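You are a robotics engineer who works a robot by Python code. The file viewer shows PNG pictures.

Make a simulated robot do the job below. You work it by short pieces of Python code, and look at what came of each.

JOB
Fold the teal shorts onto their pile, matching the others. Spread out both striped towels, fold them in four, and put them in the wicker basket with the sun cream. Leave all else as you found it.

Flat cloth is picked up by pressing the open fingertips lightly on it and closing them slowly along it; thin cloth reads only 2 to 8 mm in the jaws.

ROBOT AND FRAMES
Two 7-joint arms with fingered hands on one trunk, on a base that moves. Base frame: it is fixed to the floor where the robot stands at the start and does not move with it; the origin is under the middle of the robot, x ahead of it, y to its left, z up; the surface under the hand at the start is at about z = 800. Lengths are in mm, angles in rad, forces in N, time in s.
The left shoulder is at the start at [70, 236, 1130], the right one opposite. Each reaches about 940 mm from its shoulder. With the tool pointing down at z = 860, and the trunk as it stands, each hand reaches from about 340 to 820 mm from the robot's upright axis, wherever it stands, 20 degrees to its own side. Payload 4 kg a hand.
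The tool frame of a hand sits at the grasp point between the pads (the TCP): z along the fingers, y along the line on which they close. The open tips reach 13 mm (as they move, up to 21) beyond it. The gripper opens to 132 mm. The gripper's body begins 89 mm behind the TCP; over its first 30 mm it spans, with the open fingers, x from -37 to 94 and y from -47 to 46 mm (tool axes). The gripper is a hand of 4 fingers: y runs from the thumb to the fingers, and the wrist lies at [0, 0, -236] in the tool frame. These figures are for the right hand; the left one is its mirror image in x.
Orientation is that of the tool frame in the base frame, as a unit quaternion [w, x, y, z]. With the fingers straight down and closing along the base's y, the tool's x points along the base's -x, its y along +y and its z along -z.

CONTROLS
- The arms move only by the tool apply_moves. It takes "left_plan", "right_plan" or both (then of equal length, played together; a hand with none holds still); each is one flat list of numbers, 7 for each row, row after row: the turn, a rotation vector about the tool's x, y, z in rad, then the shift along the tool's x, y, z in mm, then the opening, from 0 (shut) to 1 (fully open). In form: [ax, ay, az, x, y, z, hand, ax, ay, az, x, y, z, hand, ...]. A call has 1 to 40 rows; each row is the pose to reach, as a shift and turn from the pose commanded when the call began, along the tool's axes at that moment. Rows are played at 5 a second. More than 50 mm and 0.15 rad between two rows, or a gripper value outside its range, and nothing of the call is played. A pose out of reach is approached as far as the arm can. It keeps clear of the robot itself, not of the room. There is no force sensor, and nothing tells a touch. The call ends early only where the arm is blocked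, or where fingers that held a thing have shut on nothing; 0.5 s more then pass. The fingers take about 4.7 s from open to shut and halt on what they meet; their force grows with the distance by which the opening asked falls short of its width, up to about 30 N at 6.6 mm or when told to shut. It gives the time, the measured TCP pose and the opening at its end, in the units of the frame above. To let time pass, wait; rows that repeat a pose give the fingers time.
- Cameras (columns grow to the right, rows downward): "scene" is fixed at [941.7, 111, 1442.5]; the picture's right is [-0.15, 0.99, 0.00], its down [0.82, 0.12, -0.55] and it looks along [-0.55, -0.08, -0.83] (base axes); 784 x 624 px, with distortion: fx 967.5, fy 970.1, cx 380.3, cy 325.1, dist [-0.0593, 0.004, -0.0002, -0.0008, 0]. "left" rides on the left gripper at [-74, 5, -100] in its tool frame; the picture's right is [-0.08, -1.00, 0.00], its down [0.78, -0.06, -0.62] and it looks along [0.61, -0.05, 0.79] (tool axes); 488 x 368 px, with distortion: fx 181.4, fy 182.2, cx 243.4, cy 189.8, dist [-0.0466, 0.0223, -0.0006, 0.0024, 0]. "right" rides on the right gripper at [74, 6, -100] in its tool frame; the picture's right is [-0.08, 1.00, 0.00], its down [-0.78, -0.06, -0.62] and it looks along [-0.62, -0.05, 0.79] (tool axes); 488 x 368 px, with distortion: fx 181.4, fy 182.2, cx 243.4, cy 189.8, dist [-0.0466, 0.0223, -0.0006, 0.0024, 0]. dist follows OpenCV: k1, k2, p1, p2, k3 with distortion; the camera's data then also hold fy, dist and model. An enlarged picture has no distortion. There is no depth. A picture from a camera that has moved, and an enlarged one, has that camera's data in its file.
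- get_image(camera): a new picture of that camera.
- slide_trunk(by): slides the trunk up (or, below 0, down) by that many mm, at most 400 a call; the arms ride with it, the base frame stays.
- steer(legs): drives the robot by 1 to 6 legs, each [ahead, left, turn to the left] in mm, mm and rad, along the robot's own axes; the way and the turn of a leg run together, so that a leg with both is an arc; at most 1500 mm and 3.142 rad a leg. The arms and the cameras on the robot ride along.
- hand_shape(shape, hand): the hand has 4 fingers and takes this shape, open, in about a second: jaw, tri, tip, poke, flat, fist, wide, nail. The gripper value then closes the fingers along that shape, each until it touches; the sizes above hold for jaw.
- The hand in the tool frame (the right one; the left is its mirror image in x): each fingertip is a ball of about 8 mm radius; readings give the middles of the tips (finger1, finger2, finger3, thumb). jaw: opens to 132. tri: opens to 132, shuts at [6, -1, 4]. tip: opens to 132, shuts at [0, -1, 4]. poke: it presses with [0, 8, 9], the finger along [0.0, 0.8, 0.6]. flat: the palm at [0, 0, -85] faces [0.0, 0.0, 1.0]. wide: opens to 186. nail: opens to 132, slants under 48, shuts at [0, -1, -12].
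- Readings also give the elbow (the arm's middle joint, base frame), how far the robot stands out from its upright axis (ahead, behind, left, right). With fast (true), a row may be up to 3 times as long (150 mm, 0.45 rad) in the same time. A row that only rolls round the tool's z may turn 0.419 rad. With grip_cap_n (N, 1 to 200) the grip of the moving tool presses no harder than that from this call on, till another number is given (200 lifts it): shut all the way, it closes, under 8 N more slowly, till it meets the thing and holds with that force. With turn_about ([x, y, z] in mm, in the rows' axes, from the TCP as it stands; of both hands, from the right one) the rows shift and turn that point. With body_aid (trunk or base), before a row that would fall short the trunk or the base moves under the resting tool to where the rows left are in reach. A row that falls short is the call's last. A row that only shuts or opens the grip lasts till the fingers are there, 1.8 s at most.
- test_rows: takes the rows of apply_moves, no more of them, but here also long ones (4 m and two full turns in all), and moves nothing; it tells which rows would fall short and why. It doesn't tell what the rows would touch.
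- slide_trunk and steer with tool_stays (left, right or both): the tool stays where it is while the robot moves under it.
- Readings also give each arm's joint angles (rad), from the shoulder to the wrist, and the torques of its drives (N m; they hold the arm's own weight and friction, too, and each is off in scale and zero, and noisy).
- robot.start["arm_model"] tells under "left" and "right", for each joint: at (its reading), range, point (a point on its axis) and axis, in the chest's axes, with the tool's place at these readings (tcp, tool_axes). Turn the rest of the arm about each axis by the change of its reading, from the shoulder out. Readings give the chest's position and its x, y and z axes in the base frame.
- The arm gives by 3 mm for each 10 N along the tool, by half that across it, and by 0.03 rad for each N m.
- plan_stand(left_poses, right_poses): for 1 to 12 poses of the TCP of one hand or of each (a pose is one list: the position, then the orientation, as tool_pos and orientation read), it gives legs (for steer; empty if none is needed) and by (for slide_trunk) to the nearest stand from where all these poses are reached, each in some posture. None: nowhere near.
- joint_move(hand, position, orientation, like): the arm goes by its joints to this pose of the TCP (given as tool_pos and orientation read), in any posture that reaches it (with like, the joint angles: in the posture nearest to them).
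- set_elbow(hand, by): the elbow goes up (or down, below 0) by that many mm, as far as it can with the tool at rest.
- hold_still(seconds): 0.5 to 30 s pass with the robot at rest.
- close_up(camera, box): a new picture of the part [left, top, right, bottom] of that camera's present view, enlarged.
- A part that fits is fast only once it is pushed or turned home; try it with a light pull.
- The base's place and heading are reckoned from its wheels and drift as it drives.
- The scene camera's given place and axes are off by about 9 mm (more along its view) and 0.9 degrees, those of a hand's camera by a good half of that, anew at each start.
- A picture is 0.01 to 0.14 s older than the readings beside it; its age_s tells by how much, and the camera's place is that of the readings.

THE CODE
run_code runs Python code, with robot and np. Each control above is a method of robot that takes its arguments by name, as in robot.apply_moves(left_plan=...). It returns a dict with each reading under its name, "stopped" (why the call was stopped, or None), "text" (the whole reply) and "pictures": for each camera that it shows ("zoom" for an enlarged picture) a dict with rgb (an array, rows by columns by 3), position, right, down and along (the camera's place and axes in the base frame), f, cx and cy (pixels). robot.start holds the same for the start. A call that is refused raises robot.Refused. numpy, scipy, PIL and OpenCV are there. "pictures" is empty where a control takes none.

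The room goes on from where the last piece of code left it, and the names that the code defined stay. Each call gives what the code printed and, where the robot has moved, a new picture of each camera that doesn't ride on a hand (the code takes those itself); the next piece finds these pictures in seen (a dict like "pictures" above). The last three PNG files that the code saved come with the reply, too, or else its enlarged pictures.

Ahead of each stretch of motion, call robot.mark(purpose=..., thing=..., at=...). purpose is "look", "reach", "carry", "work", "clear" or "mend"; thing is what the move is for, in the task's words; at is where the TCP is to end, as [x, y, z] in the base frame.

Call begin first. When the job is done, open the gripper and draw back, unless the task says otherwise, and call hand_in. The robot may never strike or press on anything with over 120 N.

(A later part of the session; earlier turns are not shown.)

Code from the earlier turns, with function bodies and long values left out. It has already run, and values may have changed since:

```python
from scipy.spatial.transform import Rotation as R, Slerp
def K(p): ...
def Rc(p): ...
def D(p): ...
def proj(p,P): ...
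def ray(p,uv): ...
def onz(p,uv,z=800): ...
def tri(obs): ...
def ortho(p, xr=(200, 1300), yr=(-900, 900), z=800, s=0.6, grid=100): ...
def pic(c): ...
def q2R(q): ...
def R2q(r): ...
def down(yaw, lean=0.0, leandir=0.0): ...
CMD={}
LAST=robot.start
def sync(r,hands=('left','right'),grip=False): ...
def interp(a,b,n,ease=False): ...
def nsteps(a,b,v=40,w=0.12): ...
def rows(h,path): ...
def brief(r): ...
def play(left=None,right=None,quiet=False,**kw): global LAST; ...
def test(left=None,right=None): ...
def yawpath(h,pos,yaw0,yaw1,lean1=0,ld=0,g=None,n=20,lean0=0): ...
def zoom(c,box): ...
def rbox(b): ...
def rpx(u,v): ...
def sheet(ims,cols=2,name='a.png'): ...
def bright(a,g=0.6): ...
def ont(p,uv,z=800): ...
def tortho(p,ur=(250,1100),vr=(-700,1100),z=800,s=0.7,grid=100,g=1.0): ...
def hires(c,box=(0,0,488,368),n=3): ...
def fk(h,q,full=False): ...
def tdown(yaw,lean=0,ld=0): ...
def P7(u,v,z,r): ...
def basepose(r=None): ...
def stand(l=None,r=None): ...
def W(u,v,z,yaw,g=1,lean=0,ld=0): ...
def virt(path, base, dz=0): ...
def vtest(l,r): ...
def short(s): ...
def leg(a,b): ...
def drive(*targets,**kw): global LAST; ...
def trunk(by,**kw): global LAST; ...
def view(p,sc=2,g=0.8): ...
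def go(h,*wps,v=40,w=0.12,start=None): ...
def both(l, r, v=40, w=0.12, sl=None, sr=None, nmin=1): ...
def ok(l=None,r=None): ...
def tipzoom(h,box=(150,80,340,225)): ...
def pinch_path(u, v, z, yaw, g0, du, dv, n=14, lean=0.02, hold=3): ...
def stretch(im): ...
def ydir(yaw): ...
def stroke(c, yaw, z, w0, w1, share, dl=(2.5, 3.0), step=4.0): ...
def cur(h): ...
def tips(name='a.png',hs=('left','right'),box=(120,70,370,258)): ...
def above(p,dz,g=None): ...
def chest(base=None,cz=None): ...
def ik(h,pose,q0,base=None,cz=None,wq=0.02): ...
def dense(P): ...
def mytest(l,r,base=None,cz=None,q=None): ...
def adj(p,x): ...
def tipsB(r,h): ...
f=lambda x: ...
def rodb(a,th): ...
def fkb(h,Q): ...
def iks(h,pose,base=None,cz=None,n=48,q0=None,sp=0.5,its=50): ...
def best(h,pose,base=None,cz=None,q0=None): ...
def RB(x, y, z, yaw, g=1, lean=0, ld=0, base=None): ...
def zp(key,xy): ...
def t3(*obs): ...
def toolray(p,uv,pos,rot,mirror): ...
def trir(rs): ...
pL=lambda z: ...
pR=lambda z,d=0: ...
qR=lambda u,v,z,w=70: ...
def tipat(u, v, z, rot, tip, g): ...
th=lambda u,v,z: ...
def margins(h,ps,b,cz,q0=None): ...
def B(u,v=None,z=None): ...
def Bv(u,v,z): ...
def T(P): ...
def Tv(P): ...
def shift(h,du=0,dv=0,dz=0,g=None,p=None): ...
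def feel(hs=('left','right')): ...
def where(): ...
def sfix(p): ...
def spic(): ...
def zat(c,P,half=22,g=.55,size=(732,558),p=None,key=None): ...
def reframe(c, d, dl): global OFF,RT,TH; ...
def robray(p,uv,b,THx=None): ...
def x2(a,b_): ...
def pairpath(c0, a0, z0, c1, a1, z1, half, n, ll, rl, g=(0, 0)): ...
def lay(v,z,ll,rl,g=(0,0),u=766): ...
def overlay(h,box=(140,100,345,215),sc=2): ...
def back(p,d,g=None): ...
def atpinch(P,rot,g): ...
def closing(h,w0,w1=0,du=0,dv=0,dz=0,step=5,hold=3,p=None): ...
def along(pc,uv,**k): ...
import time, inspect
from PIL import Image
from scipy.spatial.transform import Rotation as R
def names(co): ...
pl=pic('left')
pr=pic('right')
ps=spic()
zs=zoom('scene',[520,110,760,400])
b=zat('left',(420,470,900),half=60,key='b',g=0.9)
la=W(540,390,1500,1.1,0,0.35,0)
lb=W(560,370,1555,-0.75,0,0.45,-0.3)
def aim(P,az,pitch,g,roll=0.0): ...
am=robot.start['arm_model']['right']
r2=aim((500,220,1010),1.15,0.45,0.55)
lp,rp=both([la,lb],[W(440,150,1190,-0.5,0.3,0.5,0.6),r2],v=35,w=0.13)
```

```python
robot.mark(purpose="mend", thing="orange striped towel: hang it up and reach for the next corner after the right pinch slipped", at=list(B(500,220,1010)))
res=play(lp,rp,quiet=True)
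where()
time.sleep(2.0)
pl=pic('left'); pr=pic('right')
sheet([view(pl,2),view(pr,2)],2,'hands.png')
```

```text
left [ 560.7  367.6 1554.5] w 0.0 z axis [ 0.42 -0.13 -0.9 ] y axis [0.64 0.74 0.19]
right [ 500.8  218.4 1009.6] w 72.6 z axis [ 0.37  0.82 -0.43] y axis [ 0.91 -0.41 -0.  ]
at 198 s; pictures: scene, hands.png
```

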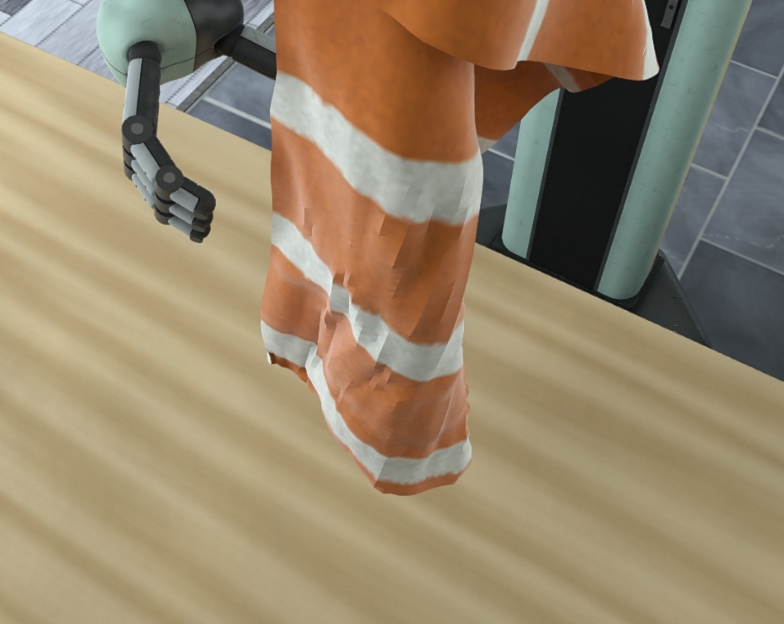

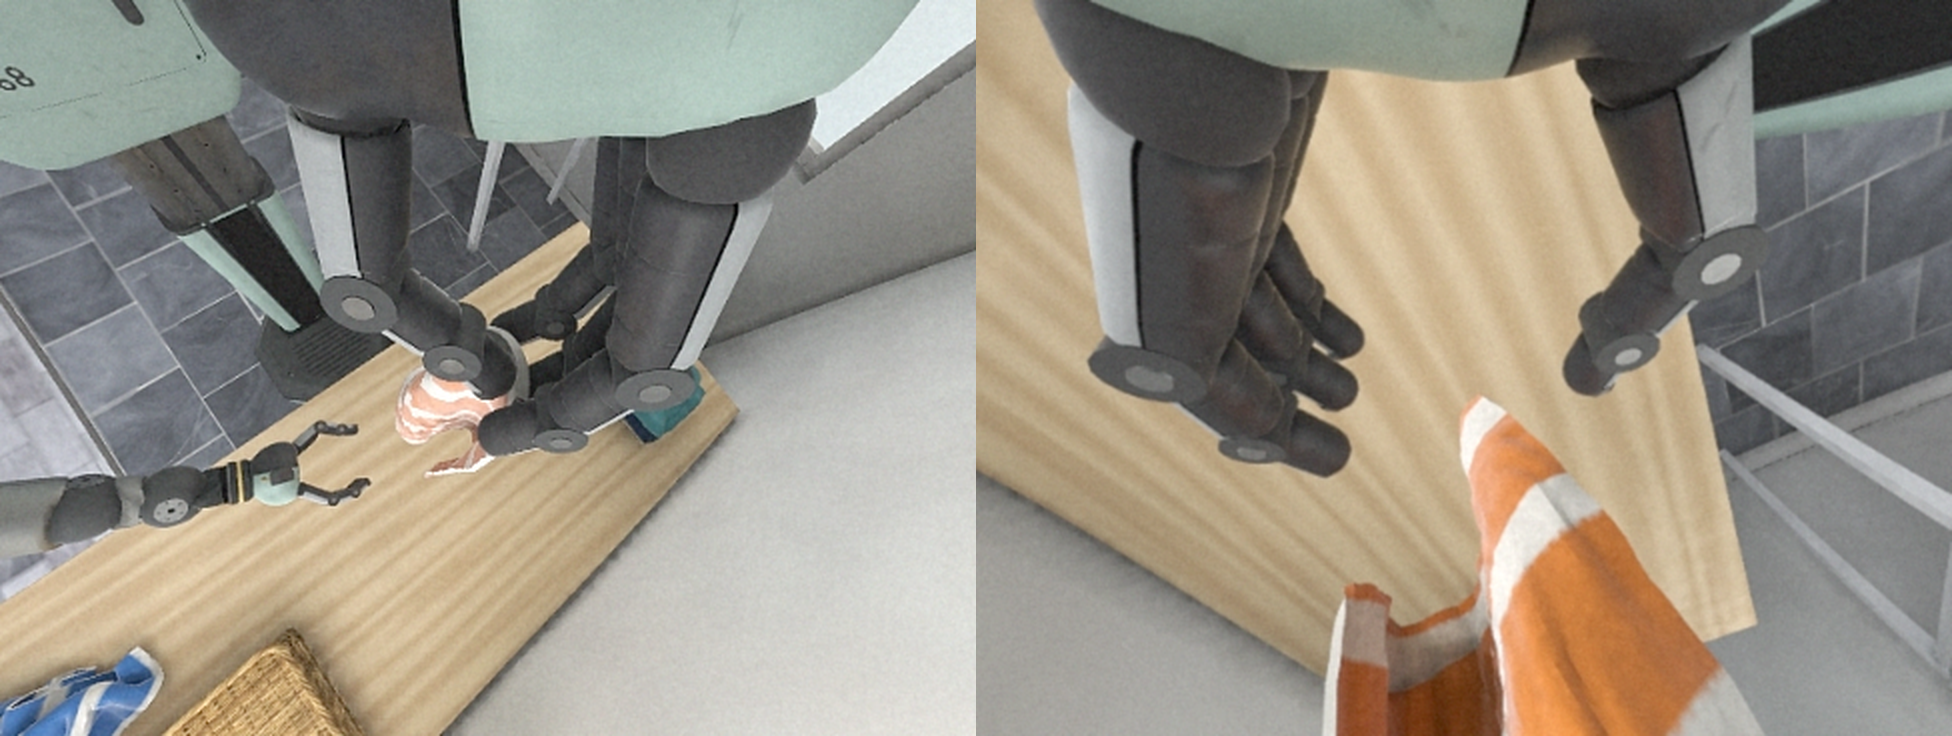

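```python
a=zat('left',(560.7,367.6,1554.5),half=30,key='a')
pl=pic('left'); pr=pic('right'); ps=spic()
b=zoom('left',list(rbox(340,340,560,505))) if False else None
P0=None
try:
    print(t3((pl,rpx(428,476)),(pr,rpx(1345-976,588))))
except Exception as e: print(e)
b=zat('left',(580,300,950),half=40,key='b',g=0.9)
c=zat('right',(580,300,950),half=50,key='c',g=0.9)
d=zoom('scene',[190,260,390,420])
sheet([a,b,c,Image.fromarray(d['rgb'])],2,'z.png')
```

```text
(array([ 612.8,  309.3, 1002.8]), array([0.1, 0.1]))
at 202 s; pictures: z.png
```

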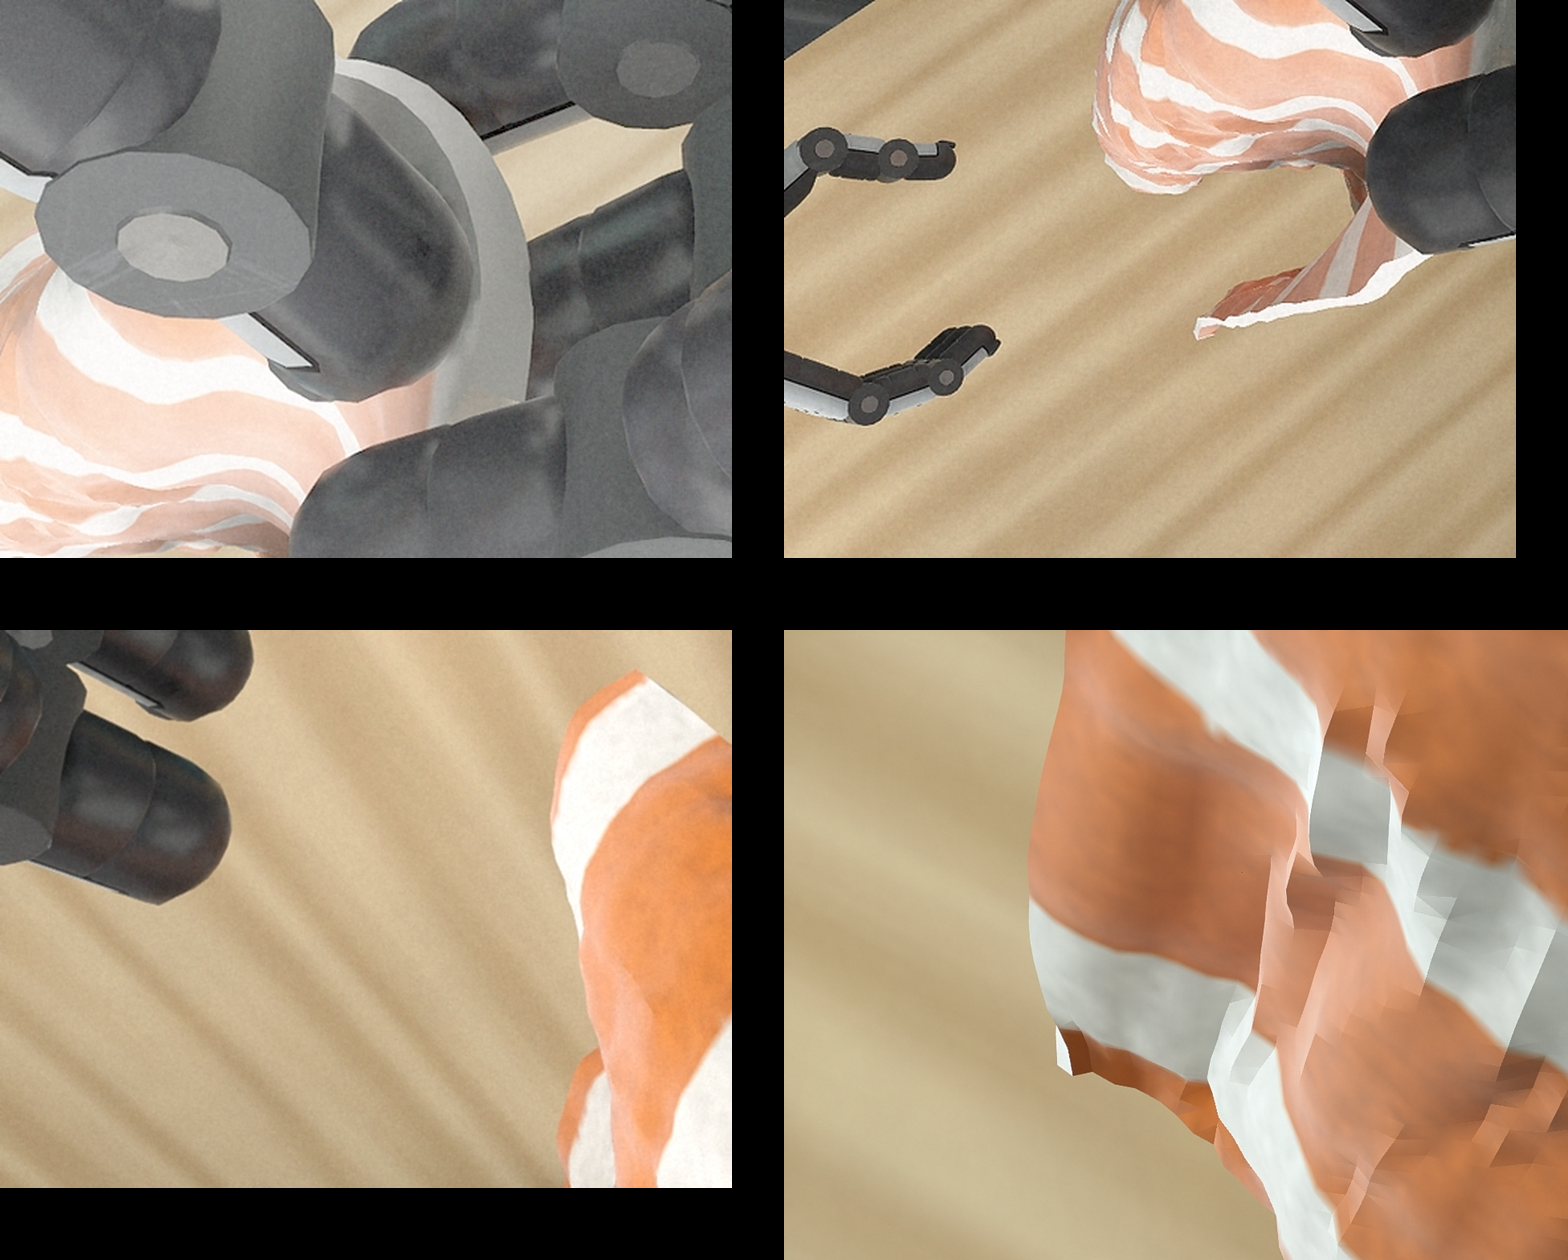

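```python
b=zat('left',(612,320,1005),half=25,key='b',g=0.9)
c=zat('right',(612,320,1015),half=35,key='c',g=0.9)
sheet([b,c],2,'z.png')
```

```text
at 202 s; pictures: z.png
```

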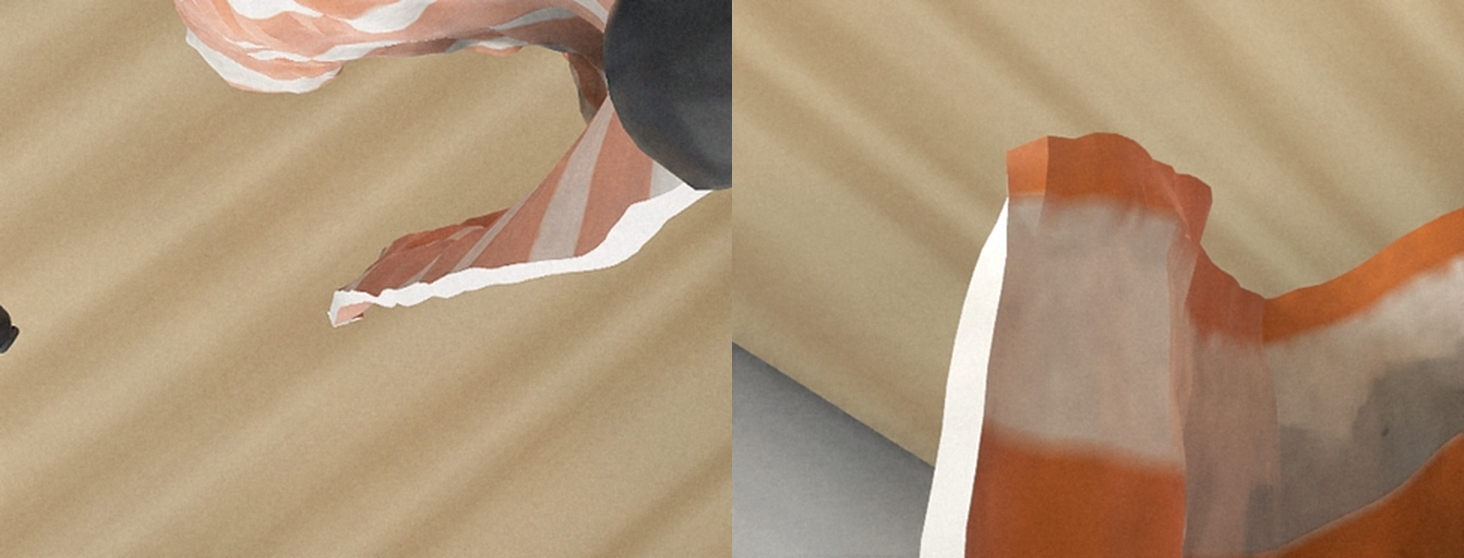

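```python
print(t3(('b',(348,320)),('c',(1010-732,150))))
print(t3(('b',(388,248)),('c',(1160-732,160))))
print(t3(('b',(470,218)),('c',(1210-732,190))))
print(t3(('b',(335,295)),('c',(985-732,300))))
print(t3(('b',(380,298)),('c',(955-732,500))))
for xy in [(190,35),(240,88),(320,88),(400,55),(560,50),(580,100)]:
    print(xy,[np.round(along(*zp('b',xy),z=z)) for z in (950,1025)])
```

```text
(array([ 620. ,  307.7, 1002.8]), array([0.2, 0.2]))
(array([610.9, 329.4, 996.2]), array([1.2, 1.2]))
(array([620.4, 355.8, 984.7]), array([1.6, 1.6]))
(array([ 612.7,  307.2, 1022.6]), array([3.6, 3.6]))
(array([ 620.4,  318.1, 1036.1]), array([3.4, 3.4]))
(190, 35) [array([514., 316., 950.]), array([ 519.,  318., 1025.])]
(240, 88) [array([539., 319., 950.]), array([ 542.,  321., 1025.])]
(320, 88) [array([555., 341., 950.]), array([ 556.,  341., 1025.])]
(400, 55) [array([562., 370., 950.]), array([ 562.,  366., 1025.])]
(560, 50) [array([594., 416., 950.]), array([ 591.,  408., 1025.])]
(580, 100) [array([612., 412., 950.]), array([ 608.,  404., 1025.])]
at 202 s; pictures: none, as the robot has not moved
```

```python
gR=aim((612,327,1022),1.5,0.25,50/132)
pre=back(gR,48)
robot.mark(purpose="reach", thing="orange striped towel, second corner", at=list(gR[0]))
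rp=go('right',back(gR,85),pre,v=35,w=0.12)
print(len(rp), ok(None,rp))
res=play(None,rp,quiet=True); where()
b=zat('left',(605,305,1015),half=35,key='b',g=0.9)
c=zat('right',(612,305,1020),half=80,key='c',g=0.9)
sheet([b,c],2,'z.png')
```

```text
6 True
left [ 560.2  369.1 1554.8] w 0.0 z axis [ 0.42 -0.13 -0.9 ] y axis [0.64 0.74 0.19]
right [ 609.6  279.1 1034.1] w 49.5 z axis [ 0.07  0.97 -0.25] y axis [ 1.   -0.07  0.  ]
at 204 s; pictures: scene, z.png
```

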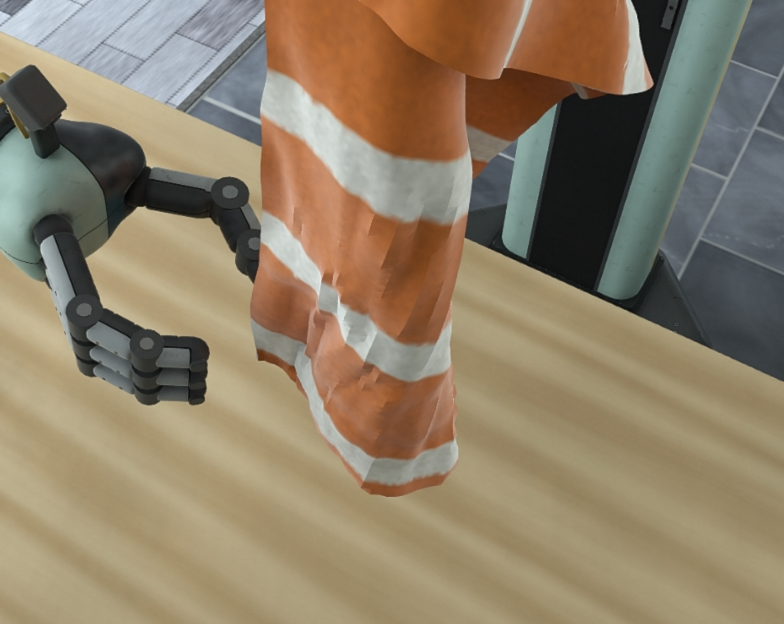

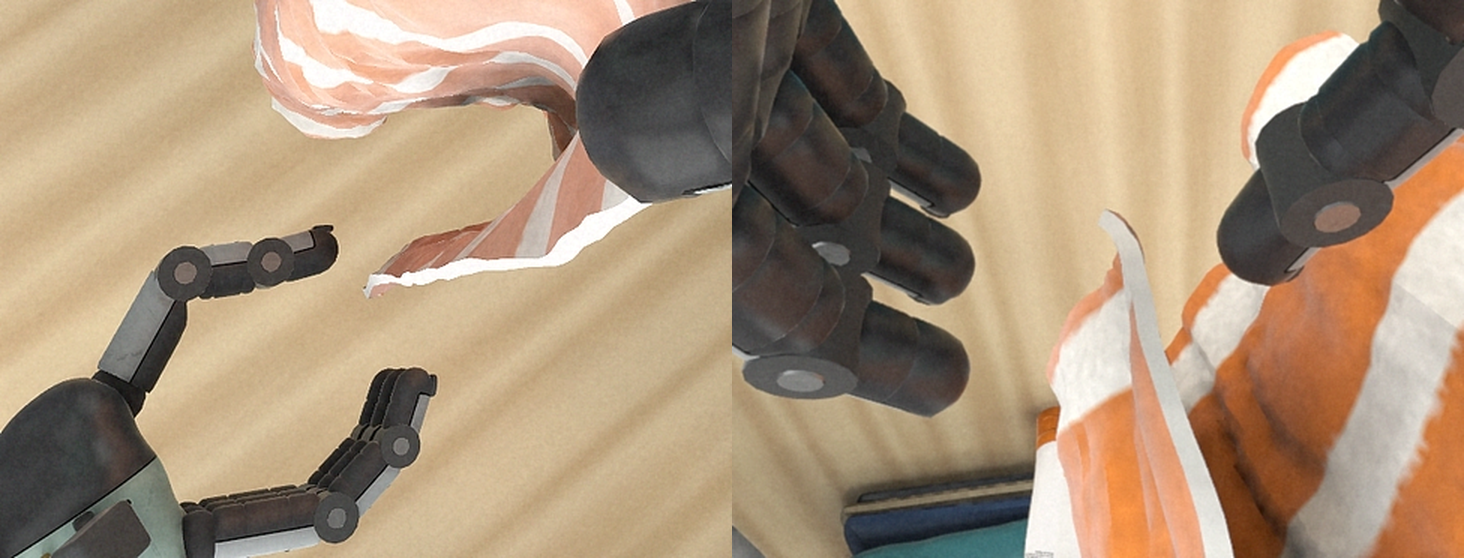

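```python
print(t3(('b',(370,294)),('c',(1103-732,218))))
print(t3(('b',(410,240)),('c',(1075-732,310))))
b=zat('left',(605,305,1015),half=35,key='b',g=0.9)
c=zat('right',(612,305,1020),half=80,key='c',g=0.9)
sheet([b,c],2,'z.png')
print(tipsB(LAST,'right'))
```

```text
(array([ 611. ,  300.8, 1003.5]), array([2.6, 2.6]))
(array([ 612.1,  327.7, 1008.7]), array([7.1, 7.1]))
[[ 704.93012417   42.71719991 1055.45735627]
 [ 703.08169831   37.67146526 1032.67569953]
 [ 700.9505451    32.97074319 1010.66930505]
 [ 641.35828219   64.04207295 1033.46370499]]
at 207 s; pictures: z.png
```

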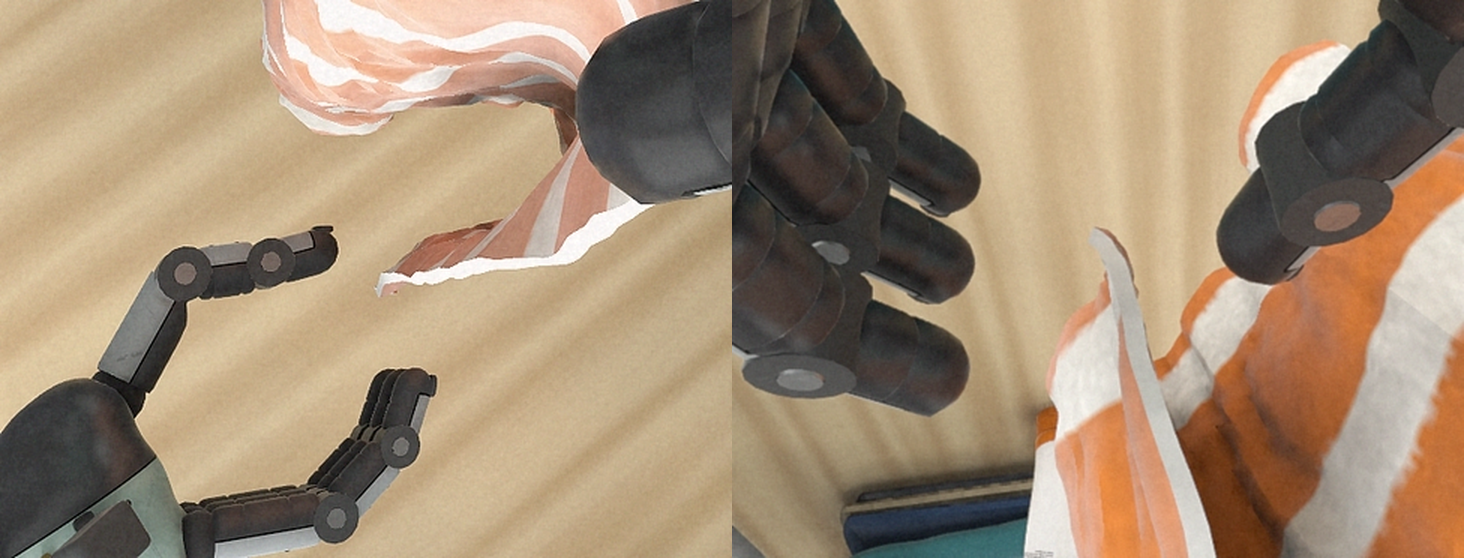

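```python
gR=aim((608,322,1022),1.5,0.25,50/132)
rp=interp(CMD['right'],gR,3)+closing('right',50,0,p=gR,step=7)
print(len(rp))
res=play(None,rp,quiet=True); where()
b=zat('left',(605,320,1015),half=35,key='b',g=0.9)
c=zat('right',(608,325,1020),half=50,key='c',g=0.9)
sheet([b,c],2,'z.png')
```

```text
13
left [ 560.4  369.3 1554.7] w 0.0 z axis [ 0.42 -0.13 -0.9 ] y axis [0.64 0.74 0.19]
right [ 609.   319.8 1021.8] w 3.2 z axis [ 0.07  0.97 -0.24] y axis [ 1.   -0.07 -0.  ]
at 213 s; pictures: scene, z.png
```

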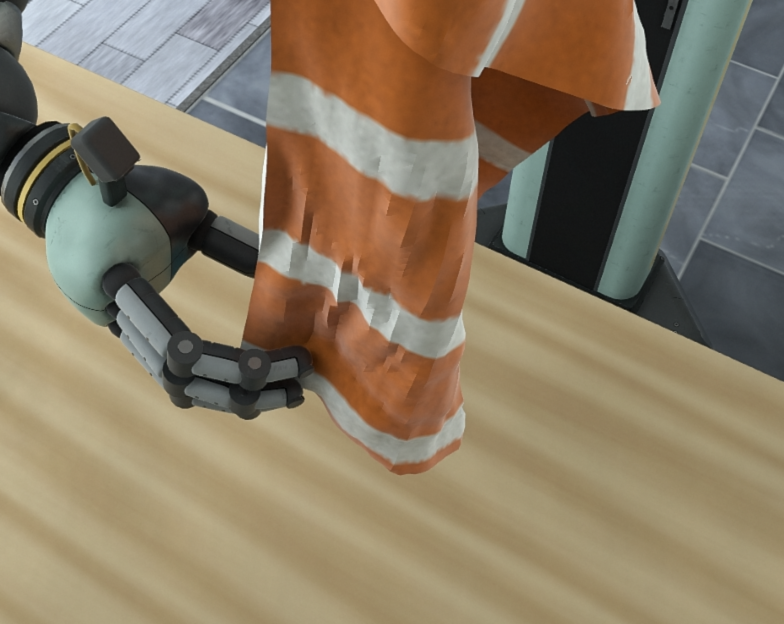

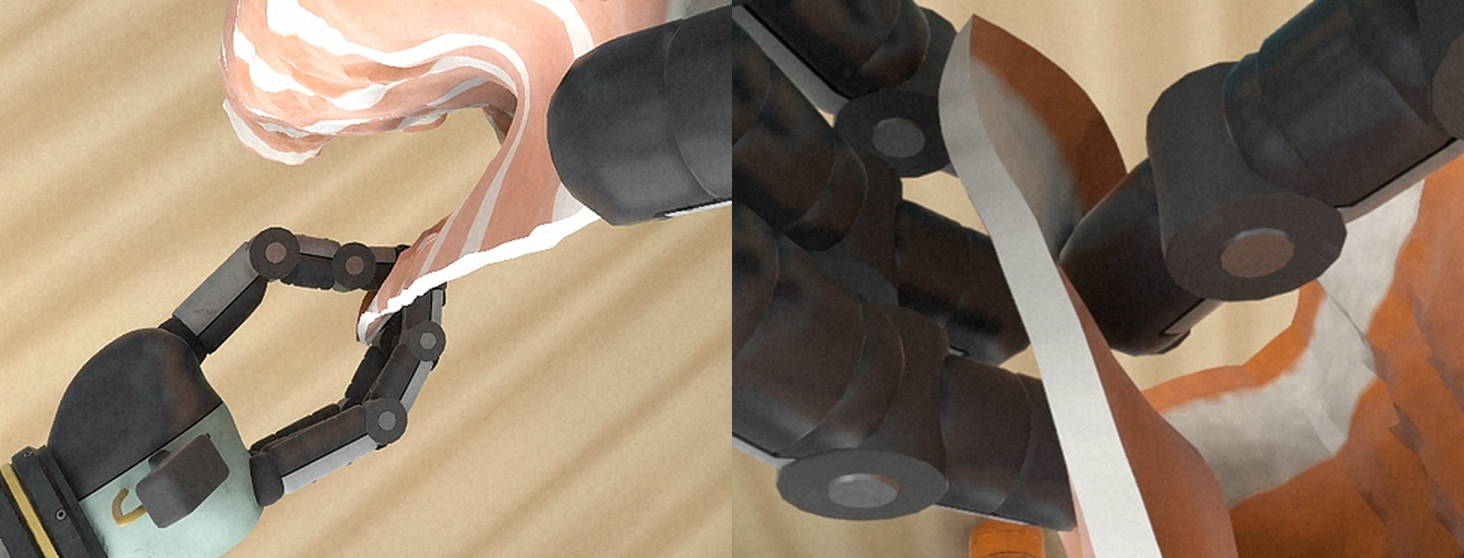

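```python
def cpose(h,P,phi,al,g=0,az=0.0):
    # cloth plane: contains the across axis and d; fingers (tool y) away from the robot; az turns it all about z
    d=np.array([np.sin(phi),0,-np.cos(phi)]); n=np.array([np.cos(phi),0,np.sin(phi)])
    inw=np.array([0,-1.,0]) if h=='left' else np.array([0,1.,0])
    z=np.cos(al)*d+np.sin(al)*inw; x=np.cross(n,z)
    Q=R.from_rotvec([0,0,az])
    M=np.column_stack([Bv(*Q.apply(x)),Bv(*Q.apply(n)),Bv(*Q.apply(z))])
    return (B(*P),R.from_matrix(M),g)
def pinchpt(p): return p[0]+p[1].apply([0,0,5])
def frompinch(p): return (p[0]-p[1].apply([0,0,5]),p[1],p[2])
D0=np.linalg.norm(pinchpt(CMD['left'])-pinchpt(CMD['right'])); print(D0)
VC=285; HALF=261
def level_path(Ue,ze,phi,n=16):
    l0,r0=CMD['left'],CMD['right']
    l1=cpose('left',(Ue,VC+HALF,ze),phi,0.8); r1=cpose('right',(Ue,VC-HALF,ze),phi,0.15)
    a0,b0=pinchpt(l0),pinchpt(r0); a1,b1=l1[0],r1[0]
    m0,m1=(a0+b0)/2,(a1+b1)/2; e0=(a0-b0)/2; e1=(a1-b1)/2
    sl=Slerp([0,1],R.concatenate([l0[1],l1[1]])); sr=Slerp([0,1],R.concatenate([r0[1],r1[1]]))
    ax=np.cross(e0,e1); ang=np.arccos(e0@e1/np.linalg.norm(e0)/np.linalg.norm(e1)); ax/=np.linalg.norm(ax)
    lp,rp=[],[]
    for i in range(1,n+1):
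        t=i/n; s=t*t*(3-2*t)*0.5+t*0.5
        hl=np.linalg.norm(e0)+(HALF-np.linalg.norm(e0))*s-10*np.sin(np.pi*min(1,s))**0.5
        e=R.from_rotvec(ax*ang*s).apply(e0/np.linalg.norm(e0))*hl
        m=m0+(m1-m0)*s; m[2]=m0[2]+(m1[2]-m0[2])*s**3+8*np.sin(np.pi*s)
        lp.append(frompinch((m+e,sl(s),0))); rp.append(frompinch((m-e,sr(s),0)))
    return lp,rp
for Ue,phi in ((760,0.35),(790,0.4),(810,0.5)):
    lp,rp=level_path(Ue,1240,phi,n=18)
    print(Ue,np.round(mytest(lp,rp)[0],1),ok(lp,rp), margins('left',[lp[-1]],basepose(),1450),margins('right',[rp[-1]],basepose(),1450))
for cz in (1450,1350):
  for U_,z,phi in ((790,1170,0.45),(700,1080,0.45),(600,990,0.5),(500,900,0.6),(410,838,0.7),(380,838,0.7),(350,850,0.7)):
    print(cz,U_,margins('left',[cpose('left',(U_,VC+HALF,z),phi,0.8)],basepose(),cz),margins('right',[cpose('right',(U_,VC-HALF,z),phi,0.15)],basepose(),cz))
```

```text
533.4489255534476
left hand would fall short: row 8, 9, 10, 11, 12, 13, 14, 15, 16, 17, 18 (row 8: joint 3, 7 at its end (1 is at the shoulder); short by 19.0 mm and 0.052 rad; another posture of the arm reaches the last pose; with body_aid the robot looks for a place from which the rows are in reach)
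760 [135.   0. 471. 517.] False [-1] [0.43]
left hand would fall short: row 8, 9, 10, 11, 12, 13, 14, 15, 16, 17, 18 (row 8: joint 3, 7 at its end (1 is at the shoulder); short by 23.0 mm and 0.052 rad; no clear posture reaches the last pose from here; it does with the base 100.0 mm ahead and 0.0 to the left; it does with the tool turned by [0.14, -0.332, 0.384] rad about the base axes; with body_aid the robot looks for a place from which the rows are in reach)
790 [155.   0. 471. 517.] False [-1] [0.45]
left hand would fall short: row 8, 9, 10, 11, 12, 13, 14, 15, 16, 17, 18 (row 8: joint 3, 7 at its end (1 is at the shoulder); short by 27.0 mm and 0.07 rad; no clear posture reaches the last pose from here; it does with the base 100.0 mm ahead and 0.0 to the left; it does with the tool turned by [0.087, -0.314, 0.419] rad about the base axes; with body_aid the robot looks for a place from which the rows are in reach)
810 [132.   0. 471. 517.] False [-1] [0.52]
1450 790 [-1] [0.56]
1450 700 [0.01] [0.63]
1450 600 [-1] [0.8]
1450 500 [0.18] [0.72]
1450 410 [-1] [0.72]
1450 380 [-1] [0.68]
1450 350 [-1] [0.6]
1350 790 [-1] [0.46]
1350 700 [-1] [0.55]
1350 600 [-1] [0.65]
1350 500 [-1] [0.48]
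1350 410 [-1] [0.4]
1350 380 [-1] [0.35]
1350 350 [-1] [0.28]
at 217 s; pictures: scene
```

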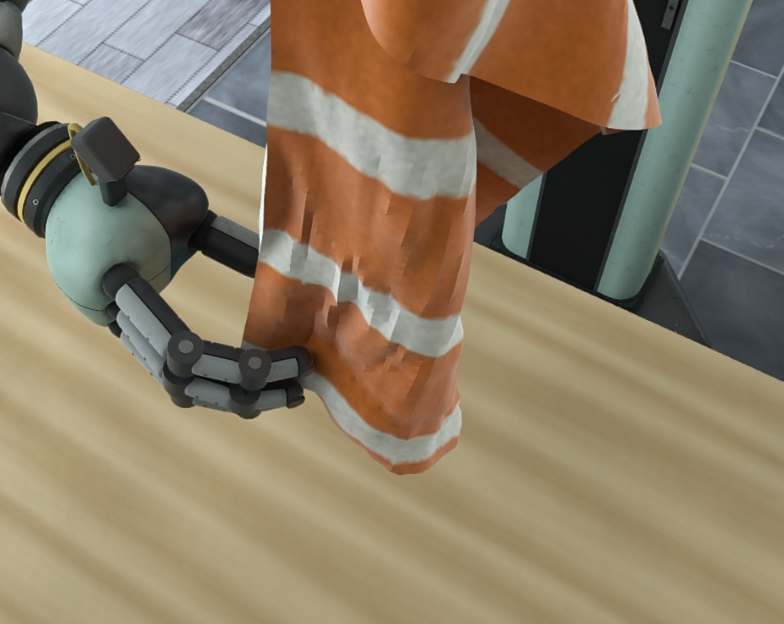

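```python
print(LAST['left_joint angles'],LAST['right_joint angles'])
print(robot.start['arm_model']['left']['range'])
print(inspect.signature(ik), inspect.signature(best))
def rollz(p,a): return (p[0],p[1]*R.from_rotvec([0,0,a]),p[2])
q0=np.array(LAST['left_joint angles'])
for al in (0.5,0.8,1.1):
  for rho in (0,-0.3,-0.6,-0.9):
    out=[]; q=q0.copy()
    for U_,z,phi in ((620,1450,0.3),(700,1300,0.3),(770,1190,0.4),(700,1080,0.45),(600,990,0.5),(500,900,0.6),(410,838,0.7)):
        q,e,_=ik('left',rollz(cpose('left',(U_,VC+HALF,z),phi,al),rho),q,basepose(),1450)
        out.append((round(float(np.max(e)),1) if np.ndim(e) else round(float(e),1),round(q[6],2),round(q[4],2),round(q[2],2)))
    print(al,rho,out)
print(np.round(Tv(rollz(cpose('left',(500,500,900),0.4,0.8),-0.6)[1].apply([0,1,0])),2))
```

```text
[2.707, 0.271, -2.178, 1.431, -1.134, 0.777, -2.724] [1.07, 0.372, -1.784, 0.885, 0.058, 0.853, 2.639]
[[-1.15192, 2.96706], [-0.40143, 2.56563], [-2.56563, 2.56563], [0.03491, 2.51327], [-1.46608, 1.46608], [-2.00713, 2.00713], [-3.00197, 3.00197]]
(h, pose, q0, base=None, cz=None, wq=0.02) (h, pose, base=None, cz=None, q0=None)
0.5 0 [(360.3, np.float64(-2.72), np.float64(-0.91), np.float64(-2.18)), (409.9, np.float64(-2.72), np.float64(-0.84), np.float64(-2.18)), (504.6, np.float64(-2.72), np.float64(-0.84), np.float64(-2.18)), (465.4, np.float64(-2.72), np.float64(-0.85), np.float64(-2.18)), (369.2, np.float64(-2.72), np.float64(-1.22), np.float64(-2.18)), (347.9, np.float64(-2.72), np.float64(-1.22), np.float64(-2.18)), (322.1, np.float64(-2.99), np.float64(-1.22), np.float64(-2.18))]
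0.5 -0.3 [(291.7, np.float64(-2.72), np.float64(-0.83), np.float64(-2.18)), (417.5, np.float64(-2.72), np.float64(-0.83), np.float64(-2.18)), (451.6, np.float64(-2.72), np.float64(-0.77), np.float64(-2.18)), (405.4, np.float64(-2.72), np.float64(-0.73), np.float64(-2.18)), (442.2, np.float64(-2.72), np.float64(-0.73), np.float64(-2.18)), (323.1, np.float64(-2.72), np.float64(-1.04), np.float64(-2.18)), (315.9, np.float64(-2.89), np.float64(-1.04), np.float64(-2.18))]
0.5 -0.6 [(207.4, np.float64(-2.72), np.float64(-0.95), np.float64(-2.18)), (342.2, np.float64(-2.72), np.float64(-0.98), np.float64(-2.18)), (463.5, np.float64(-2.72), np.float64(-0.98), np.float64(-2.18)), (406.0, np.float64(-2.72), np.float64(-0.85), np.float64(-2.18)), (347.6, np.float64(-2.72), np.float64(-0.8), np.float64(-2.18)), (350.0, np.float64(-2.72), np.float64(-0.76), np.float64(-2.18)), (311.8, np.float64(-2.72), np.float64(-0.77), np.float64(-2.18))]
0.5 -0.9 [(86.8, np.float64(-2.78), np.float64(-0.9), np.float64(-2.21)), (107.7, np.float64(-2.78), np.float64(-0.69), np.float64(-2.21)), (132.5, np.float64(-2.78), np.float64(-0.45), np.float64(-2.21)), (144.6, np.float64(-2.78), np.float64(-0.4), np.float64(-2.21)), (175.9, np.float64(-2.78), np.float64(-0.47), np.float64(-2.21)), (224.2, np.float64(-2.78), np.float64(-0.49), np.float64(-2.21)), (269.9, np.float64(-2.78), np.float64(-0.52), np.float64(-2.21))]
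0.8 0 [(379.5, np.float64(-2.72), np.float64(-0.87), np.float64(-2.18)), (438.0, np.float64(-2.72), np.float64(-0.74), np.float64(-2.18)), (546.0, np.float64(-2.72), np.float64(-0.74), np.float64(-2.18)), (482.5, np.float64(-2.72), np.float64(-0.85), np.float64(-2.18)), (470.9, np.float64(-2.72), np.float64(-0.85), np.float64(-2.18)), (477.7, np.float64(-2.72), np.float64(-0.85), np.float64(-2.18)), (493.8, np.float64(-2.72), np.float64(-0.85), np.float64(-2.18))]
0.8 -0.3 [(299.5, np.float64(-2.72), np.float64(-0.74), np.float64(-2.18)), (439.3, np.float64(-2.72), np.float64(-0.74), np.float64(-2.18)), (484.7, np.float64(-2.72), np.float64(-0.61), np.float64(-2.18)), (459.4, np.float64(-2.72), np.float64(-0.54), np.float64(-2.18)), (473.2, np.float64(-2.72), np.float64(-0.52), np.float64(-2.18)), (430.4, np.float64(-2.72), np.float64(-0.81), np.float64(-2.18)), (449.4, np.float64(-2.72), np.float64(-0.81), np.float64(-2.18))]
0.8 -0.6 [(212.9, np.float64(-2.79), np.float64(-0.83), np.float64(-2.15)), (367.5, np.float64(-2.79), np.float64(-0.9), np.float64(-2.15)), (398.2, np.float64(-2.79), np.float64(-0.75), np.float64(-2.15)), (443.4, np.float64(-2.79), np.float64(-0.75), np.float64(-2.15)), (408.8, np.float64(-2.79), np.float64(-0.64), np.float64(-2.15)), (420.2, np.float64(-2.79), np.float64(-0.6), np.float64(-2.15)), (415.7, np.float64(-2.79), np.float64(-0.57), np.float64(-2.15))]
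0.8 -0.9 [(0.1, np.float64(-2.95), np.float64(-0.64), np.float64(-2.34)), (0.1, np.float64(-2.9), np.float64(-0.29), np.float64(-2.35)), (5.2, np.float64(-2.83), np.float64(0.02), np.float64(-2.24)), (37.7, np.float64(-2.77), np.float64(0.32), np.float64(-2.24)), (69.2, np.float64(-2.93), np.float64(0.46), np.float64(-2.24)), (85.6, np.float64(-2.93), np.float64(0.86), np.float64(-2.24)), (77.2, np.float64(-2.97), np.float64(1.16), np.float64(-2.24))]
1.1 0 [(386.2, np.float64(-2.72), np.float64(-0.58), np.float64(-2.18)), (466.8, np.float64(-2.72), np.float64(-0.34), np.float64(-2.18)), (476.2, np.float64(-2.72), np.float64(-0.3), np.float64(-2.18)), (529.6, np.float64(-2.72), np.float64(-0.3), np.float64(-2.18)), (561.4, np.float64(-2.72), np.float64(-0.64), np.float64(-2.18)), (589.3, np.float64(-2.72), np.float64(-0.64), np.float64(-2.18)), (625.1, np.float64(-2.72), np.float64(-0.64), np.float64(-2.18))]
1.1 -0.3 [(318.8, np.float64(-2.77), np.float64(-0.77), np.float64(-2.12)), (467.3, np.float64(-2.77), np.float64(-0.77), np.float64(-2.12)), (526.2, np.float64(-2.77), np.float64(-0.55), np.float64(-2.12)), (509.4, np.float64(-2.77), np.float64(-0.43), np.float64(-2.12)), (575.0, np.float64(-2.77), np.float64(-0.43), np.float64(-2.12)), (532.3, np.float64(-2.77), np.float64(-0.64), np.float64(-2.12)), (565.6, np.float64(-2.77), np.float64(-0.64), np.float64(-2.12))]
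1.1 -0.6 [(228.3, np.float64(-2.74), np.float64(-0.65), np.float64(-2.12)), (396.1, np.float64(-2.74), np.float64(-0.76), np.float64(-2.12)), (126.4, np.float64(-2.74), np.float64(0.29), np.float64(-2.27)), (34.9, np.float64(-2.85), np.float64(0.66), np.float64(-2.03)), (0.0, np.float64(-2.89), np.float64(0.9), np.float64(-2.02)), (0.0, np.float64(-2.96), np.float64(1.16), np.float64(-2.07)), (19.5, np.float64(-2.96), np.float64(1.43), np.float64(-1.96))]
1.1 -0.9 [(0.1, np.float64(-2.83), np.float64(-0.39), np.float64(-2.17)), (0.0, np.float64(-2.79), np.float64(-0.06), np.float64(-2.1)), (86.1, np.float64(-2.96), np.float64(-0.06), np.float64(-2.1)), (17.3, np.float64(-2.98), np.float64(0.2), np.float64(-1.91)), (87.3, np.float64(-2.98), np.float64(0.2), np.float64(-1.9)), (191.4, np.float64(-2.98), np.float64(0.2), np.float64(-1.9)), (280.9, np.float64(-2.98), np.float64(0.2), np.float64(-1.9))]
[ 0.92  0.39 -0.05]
at 217 s; pictures: none, as the robot has not moved
```

```python
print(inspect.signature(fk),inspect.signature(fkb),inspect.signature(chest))
o=fk('left',q0); print([np.shape(x) for x in o])
from scipy.optimize import least_squares
def softik(h,pose,q0,base,cz,mg=0.08,wy=1.0,wz=1.0):
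    c,Rb=chest(base,cz); p=Rb.inv().apply(pose[0]-c); Rt=(Rb.inv()*pose[1]).as_matrix()
    rg=np.array(robot.start['arm_model'][h]['range']); lo=rg[:,0]+mg; hi=rg[:,1]-mg
    def res(q):
        o=fk(h,q); M=np.array(o[1])
        return np.r_[(o[0]-p)/3, wy*(M[:,1]-Rt[:,1]), wz*(M[:,2]-Rt[:,2]), 0.02*(q-q0)]
    s=least_squares(res,np.clip(q0,lo+1e-3,hi-1e-3),bounds=(lo,hi),max_nfev=400,x_scale=0.1)
    o=fk(h,s.x); Rw=Rb*R.from_matrix(np.array(o[1]))
    return s.x,(Rb.apply(o[0])+c,Rw,pose[2]),np.linalg.norm(o[0]-p),(Rw*pose[1].inv()).magnitude()
for bs in [tuple(basepose()),(-37,400,0.0),(-37,400,-0.3),(-37,500,-0.45)]:
    q=q0.copy(); print(np.round(bs,2))
    for U_,z,phi in ((620,1450,0.3),(700,1300,0.3),(770,1190,0.4),(700,1080,0.45),(600,990,0.5),(500,900,0.6),(410,838,0.7)):
        q,pp,e,a=softik('left',cpose('left',(U_,VC+HALF,z),phi,0.7),q,bs,1450,wz=0.5)
        print('  ',U_,round(e,1),round(a,2),'y',np.round(Tv(pp[1].apply([0,1,0])),2),'z',np.round(Tv(pp[1].apply([0,0,1])),2),np.round(q,2), margins('right',[cpose('right',(U_,VC-HALF,min(z,1240)),phi,0.15)],bs,1450))
```

```text
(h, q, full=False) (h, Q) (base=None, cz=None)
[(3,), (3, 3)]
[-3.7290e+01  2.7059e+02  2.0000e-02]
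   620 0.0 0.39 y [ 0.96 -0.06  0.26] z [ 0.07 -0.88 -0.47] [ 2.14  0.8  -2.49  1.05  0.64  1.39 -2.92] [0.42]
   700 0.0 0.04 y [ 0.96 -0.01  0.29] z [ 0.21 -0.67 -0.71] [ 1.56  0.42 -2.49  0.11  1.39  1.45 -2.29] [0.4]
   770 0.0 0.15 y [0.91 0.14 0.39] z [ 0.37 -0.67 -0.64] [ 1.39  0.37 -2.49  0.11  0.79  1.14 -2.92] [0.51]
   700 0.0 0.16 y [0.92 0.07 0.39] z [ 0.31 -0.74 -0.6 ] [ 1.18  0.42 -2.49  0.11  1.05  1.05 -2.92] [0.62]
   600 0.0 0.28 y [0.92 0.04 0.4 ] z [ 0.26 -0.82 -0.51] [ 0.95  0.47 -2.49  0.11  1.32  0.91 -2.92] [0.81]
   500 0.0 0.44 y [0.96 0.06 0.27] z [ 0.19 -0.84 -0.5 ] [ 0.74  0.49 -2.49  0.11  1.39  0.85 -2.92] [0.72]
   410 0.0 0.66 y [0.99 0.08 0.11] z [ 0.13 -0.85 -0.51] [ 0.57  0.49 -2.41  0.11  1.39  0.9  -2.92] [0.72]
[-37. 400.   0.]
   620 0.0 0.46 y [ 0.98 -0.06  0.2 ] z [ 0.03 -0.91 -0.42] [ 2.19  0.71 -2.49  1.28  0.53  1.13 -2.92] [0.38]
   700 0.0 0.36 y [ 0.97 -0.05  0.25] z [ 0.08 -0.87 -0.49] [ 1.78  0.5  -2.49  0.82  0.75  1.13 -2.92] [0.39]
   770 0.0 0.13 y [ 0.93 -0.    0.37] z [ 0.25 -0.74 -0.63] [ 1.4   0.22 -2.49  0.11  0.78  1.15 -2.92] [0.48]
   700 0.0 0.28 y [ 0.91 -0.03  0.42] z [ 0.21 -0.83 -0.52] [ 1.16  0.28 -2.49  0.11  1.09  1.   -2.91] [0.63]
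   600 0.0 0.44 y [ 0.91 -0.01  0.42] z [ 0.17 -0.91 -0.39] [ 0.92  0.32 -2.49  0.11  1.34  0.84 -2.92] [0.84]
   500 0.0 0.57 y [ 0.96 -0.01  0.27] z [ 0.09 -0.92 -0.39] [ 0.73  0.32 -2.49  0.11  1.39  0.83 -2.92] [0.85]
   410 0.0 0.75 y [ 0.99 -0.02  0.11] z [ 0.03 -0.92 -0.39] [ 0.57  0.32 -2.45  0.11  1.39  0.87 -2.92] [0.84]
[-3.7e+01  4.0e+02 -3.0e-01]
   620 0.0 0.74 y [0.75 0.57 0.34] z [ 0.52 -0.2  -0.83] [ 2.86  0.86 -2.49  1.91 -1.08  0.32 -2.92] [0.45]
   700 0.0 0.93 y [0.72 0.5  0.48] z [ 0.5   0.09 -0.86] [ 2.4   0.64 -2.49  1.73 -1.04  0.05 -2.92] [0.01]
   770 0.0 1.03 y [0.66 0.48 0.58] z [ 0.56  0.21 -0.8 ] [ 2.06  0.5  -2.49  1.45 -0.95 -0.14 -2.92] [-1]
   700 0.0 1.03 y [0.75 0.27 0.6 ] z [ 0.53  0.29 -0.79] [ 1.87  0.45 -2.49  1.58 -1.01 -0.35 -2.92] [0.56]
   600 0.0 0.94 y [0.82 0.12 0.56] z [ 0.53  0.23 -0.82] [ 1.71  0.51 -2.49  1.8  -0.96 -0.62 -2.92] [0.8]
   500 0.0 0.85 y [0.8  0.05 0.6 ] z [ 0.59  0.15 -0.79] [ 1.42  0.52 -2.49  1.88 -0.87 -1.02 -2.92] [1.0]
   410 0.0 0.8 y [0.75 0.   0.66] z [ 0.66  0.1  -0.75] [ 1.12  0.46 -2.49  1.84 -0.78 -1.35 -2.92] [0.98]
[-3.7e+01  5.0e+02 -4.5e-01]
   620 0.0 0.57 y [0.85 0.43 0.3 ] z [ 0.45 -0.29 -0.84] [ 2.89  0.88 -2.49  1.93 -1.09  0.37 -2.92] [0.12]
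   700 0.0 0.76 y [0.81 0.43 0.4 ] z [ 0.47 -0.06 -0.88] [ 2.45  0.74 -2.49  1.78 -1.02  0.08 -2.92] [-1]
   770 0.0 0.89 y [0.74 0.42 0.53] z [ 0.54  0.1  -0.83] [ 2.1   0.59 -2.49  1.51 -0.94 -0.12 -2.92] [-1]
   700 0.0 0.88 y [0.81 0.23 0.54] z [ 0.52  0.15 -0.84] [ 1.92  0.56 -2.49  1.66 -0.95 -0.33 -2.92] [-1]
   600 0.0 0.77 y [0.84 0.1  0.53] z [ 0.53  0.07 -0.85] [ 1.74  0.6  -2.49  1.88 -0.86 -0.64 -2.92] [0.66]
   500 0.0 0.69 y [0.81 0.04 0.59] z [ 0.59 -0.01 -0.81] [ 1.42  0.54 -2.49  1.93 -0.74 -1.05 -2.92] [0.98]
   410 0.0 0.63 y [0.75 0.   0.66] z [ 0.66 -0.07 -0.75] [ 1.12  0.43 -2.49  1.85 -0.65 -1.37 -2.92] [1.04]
at 217 s; pictures: none, as the robot has not moved
```

```python
qr0=np.array(LAST['right_joint angles'])
bs=tuple(basepose())
q=qr0.copy()
for U_,z,phi,al,V_ in ((650,1060,0.1,1.0,200),(700,1150,0.2,0.5,80),(770,1190,0.4,0.15,24),(700,1080,0.45,0.15,24),(600,990,0.5,0.15,24),(500,900,0.6,0.15,24),(410,838,0.7,0.15,24)):
    q,pp,e,a=softik('right',cpose('right',(U_,V_,z),phi,al),q,bs,1450,wz=0.5)
    print('  ',U_,round(e,1),round(a,2),'y',np.round(Tv(pp[1].apply([0,1,0])),2),'z',np.round(Tv(pp[1].apply([0,0,1])),2),np.round(q,2))
for al in (0.0,0.3):
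  for cz in (1450,1300):
    q=q0.copy(); print(al,cz)
    for U_,z,phi in ((620,1450,0.3),(700,1300,0.3),(770,1190,0.4),(700,1080,0.45),(600,990,0.5),(500,900,0.6),(410,838,0.7)):
        q,pp,e,a=softik('left',cpose('left',(U_,VC+HALF,z),phi,al),q,bs,cz,wz=1.5)
        print('  ',U_,round(e,1),round(a,2),'y',np.round(Tv(pp[1].apply([0,1,0])),2),'z',np.round(Tv(pp[1].apply([0,0,1])),2),np.round(q,2))
```

```text
650 0.0 0.0 y [1.  0.  0.1] z [ 0.05  0.84 -0.54] [ 1.38  0.51 -2.04  0.98 -0.14  0.86  2.56]
   700 0.0 0.0 y [0.98 0.   0.2 ] z [ 0.17  0.48 -0.86] [ 1.83  0.51 -2.35  1.09 -0.48  0.72  2.5 ]
   770 0.0 0.0 y [ 0.92 -0.    0.39] z [ 0.39  0.15 -0.91] [ 1.93  0.36 -2.49  0.99 -0.59  0.51  2.48]
   700 0.0 0.0 y [0.9  0.   0.43] z [ 0.43  0.15 -0.89] [ 1.86  0.53 -2.49  1.37 -0.45  0.12  2.52]
   600 0.0 0.0 y [0.88 0.   0.48] z [ 0.47  0.15 -0.87] [ 1.73  0.7  -2.49  1.68 -0.33 -0.26  2.44]
   500 0.0 0.0 y [ 0.83 -0.    0.56] z [ 0.56  0.15 -0.82] [ 1.42  0.82 -2.49  1.81  0.03 -0.6   2.14]
   410 0.0 0.0 y [ 0.77 -0.    0.64] z [ 0.64  0.15 -0.76] [ 1.06  0.84 -2.49  1.78  0.57 -0.72  1.73]
0.0 1450
   620 0.0 0.82 y [0.61 0.72 0.33] z [ 0.45  0.02 -0.89] [ 2.64  0.47 -2.49  1.56 -0.97  0.53 -2.92]
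   700 0.0 0.83 y [0.61 0.72 0.32] z [ 0.42  0.04 -0.9 ] [ 2.26  0.39 -2.49  1.36 -0.83  0.37 -2.92]
   770 0.0 0.85 y [0.56 0.75 0.36] z [ 0.49  0.05 -0.87] [ 1.95  0.31 -2.49  1.08 -0.67  0.25 -2.92]
   700 0.0 0.74 y [0.62 0.65 0.45] z [ 0.46  0.16 -0.87] [ 1.85  0.35 -2.49  1.33 -0.7  -0.07 -2.92]
   600 0.0 0.59 y [0.69 0.49 0.53] z [ 0.47  0.26 -0.85] [ 1.72  0.38 -2.49  1.59 -0.77 -0.44 -2.92]
   500 0.0 0.46 y [0.72 0.3  0.62] z [ 0.54  0.32 -0.78] [ 1.45  0.37 -2.49  1.69 -0.83 -0.86 -2.92]
   410 0.0 0.38 y [0.72 0.13 0.68] z [ 0.61  0.34 -0.71] [ 1.18  0.34 -2.49  1.68 -0.89 -1.2  -2.92]
0.0 1300
   620 0.0 0.98 y [0.54 0.8  0.26] z [ 0.56 -0.11 -0.82] [ 2.78  0.44 -2.49  1.32 -0.98  0.76 -2.92]
   700 0.0 0.91 y [0.56 0.78 0.28] z [ 0.5  -0.04 -0.87] [ 2.47  0.4  -2.49  1.26 -0.87  0.58 -2.92]
   770 0.0 0.89 y [0.54 0.77 0.34] z [ 0.54 -0.   -0.84] [ 2.19  0.34 -2.49  1.11 -0.73  0.42 -2.92]
   700 0.0 0.73 y [0.62 0.65 0.45] z [ 0.49  0.13 -0.86] [ 2.16  0.4  -2.49  1.47 -0.8   0.09 -2.92]
   600 0.0 0.54 y [0.71 0.45 0.54] z [ 0.49  0.22 -0.84] [ 2.09  0.47 -2.49  1.84 -0.88 -0.29 -2.92]
   500 0.0 0.34 y [0.76 0.21 0.62] z [ 0.57  0.25 -0.78] [ 1.85  0.51 -2.49  2.09 -0.97 -0.77 -2.92]
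   410 0.0 0.22 y [0.74 0.03 0.67] z [ 0.65  0.21 -0.73] [ 1.55  0.55 -2.49  2.2  -1.08 -1.23 -2.92]
0.3 1450
   620 0.0 0.84 y [0.68 0.73 0.07] z [ 0.42 -0.3  -0.86] [ 2.61  0.66 -2.49  1.53 -0.79  0.69 -2.92]
   700 0.0 0.87 y [0.66 0.75 0.04] z [ 0.39 -0.29 -0.88] [ 2.23  0.57 -2.49  1.31 -0.59  0.59 -2.92]
   770 0.0 0.89 y [0.68 0.74 0.04] z [ 0.43 -0.35 -0.83] [ 1.88  0.47 -2.49  0.97 -0.31  0.61 -2.92]
   700 0.0 0.9 y [0.62 0.77 0.17] z [ 0.43 -0.15 -0.89] [ 1.84  0.52 -2.49  1.31 -0.43  0.16 -2.92]
   600 0.0 0.85 y [0.63 0.7  0.32] z [ 0.43  0.03 -0.9 ] [ 1.75  0.55 -2.49  1.61 -0.54 -0.27 -2.92]
   500 0.0 0.76 y [0.68 0.51 0.53] z [ 0.49  0.22 -0.84] [ 1.5   0.48 -2.49  1.73 -0.65 -0.76 -2.92]
   410 0.0 0.68 y [0.71 0.24 0.67] z [ 0.59  0.32 -0.74] [ 1.21  0.38 -2.49  1.7  -0.8  -1.17 -2.92]
0.3 1300
   620 0.0 0.87 y [0.71 0.7  0.01] z [ 0.48 -0.48 -0.74] [ 2.72  0.62 -2.49  1.26 -0.72  1.   -2.92]
   700 0.0 0.87 y [0.69 0.72 0.01] z [ 0.43 -0.41 -0.8 ] [ 2.41  0.56 -2.49  1.19 -0.6   0.84 -2.92]
   770 0.0 0.87 y [0.7  0.71 0.04] z [ 0.46 -0.41 -0.79] [ 2.11  0.49 -2.49  0.99 -0.38  0.77 -2.92]
   700 0.0 0.87 y [0.63 0.75 0.19] z [ 0.46 -0.18 -0.87] [ 2.15  0.58 -2.49  1.44 -0.57  0.29 -2.92]
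   600 0.0 0.78 y [0.66 0.66 0.35] z [ 0.46  0.   -0.89] [ 2.11  0.66 -2.49  1.84 -0.69 -0.15 -2.92]
   500 0.0 0.64 y [0.72 0.42 0.56] z [ 0.54  0.17 -0.82] [ 1.88  0.62 -2.49  2.1  -0.83 -0.72 -2.92]
   410 0.0 0.51 y [0.72 0.05 0.69] z [ 0.67  0.2  -0.72] [ 1.54  0.56 -2.49  2.2  -1.06 -1.27 -2.92]
at 217 s; pictures: none, as the robot has not moved
```

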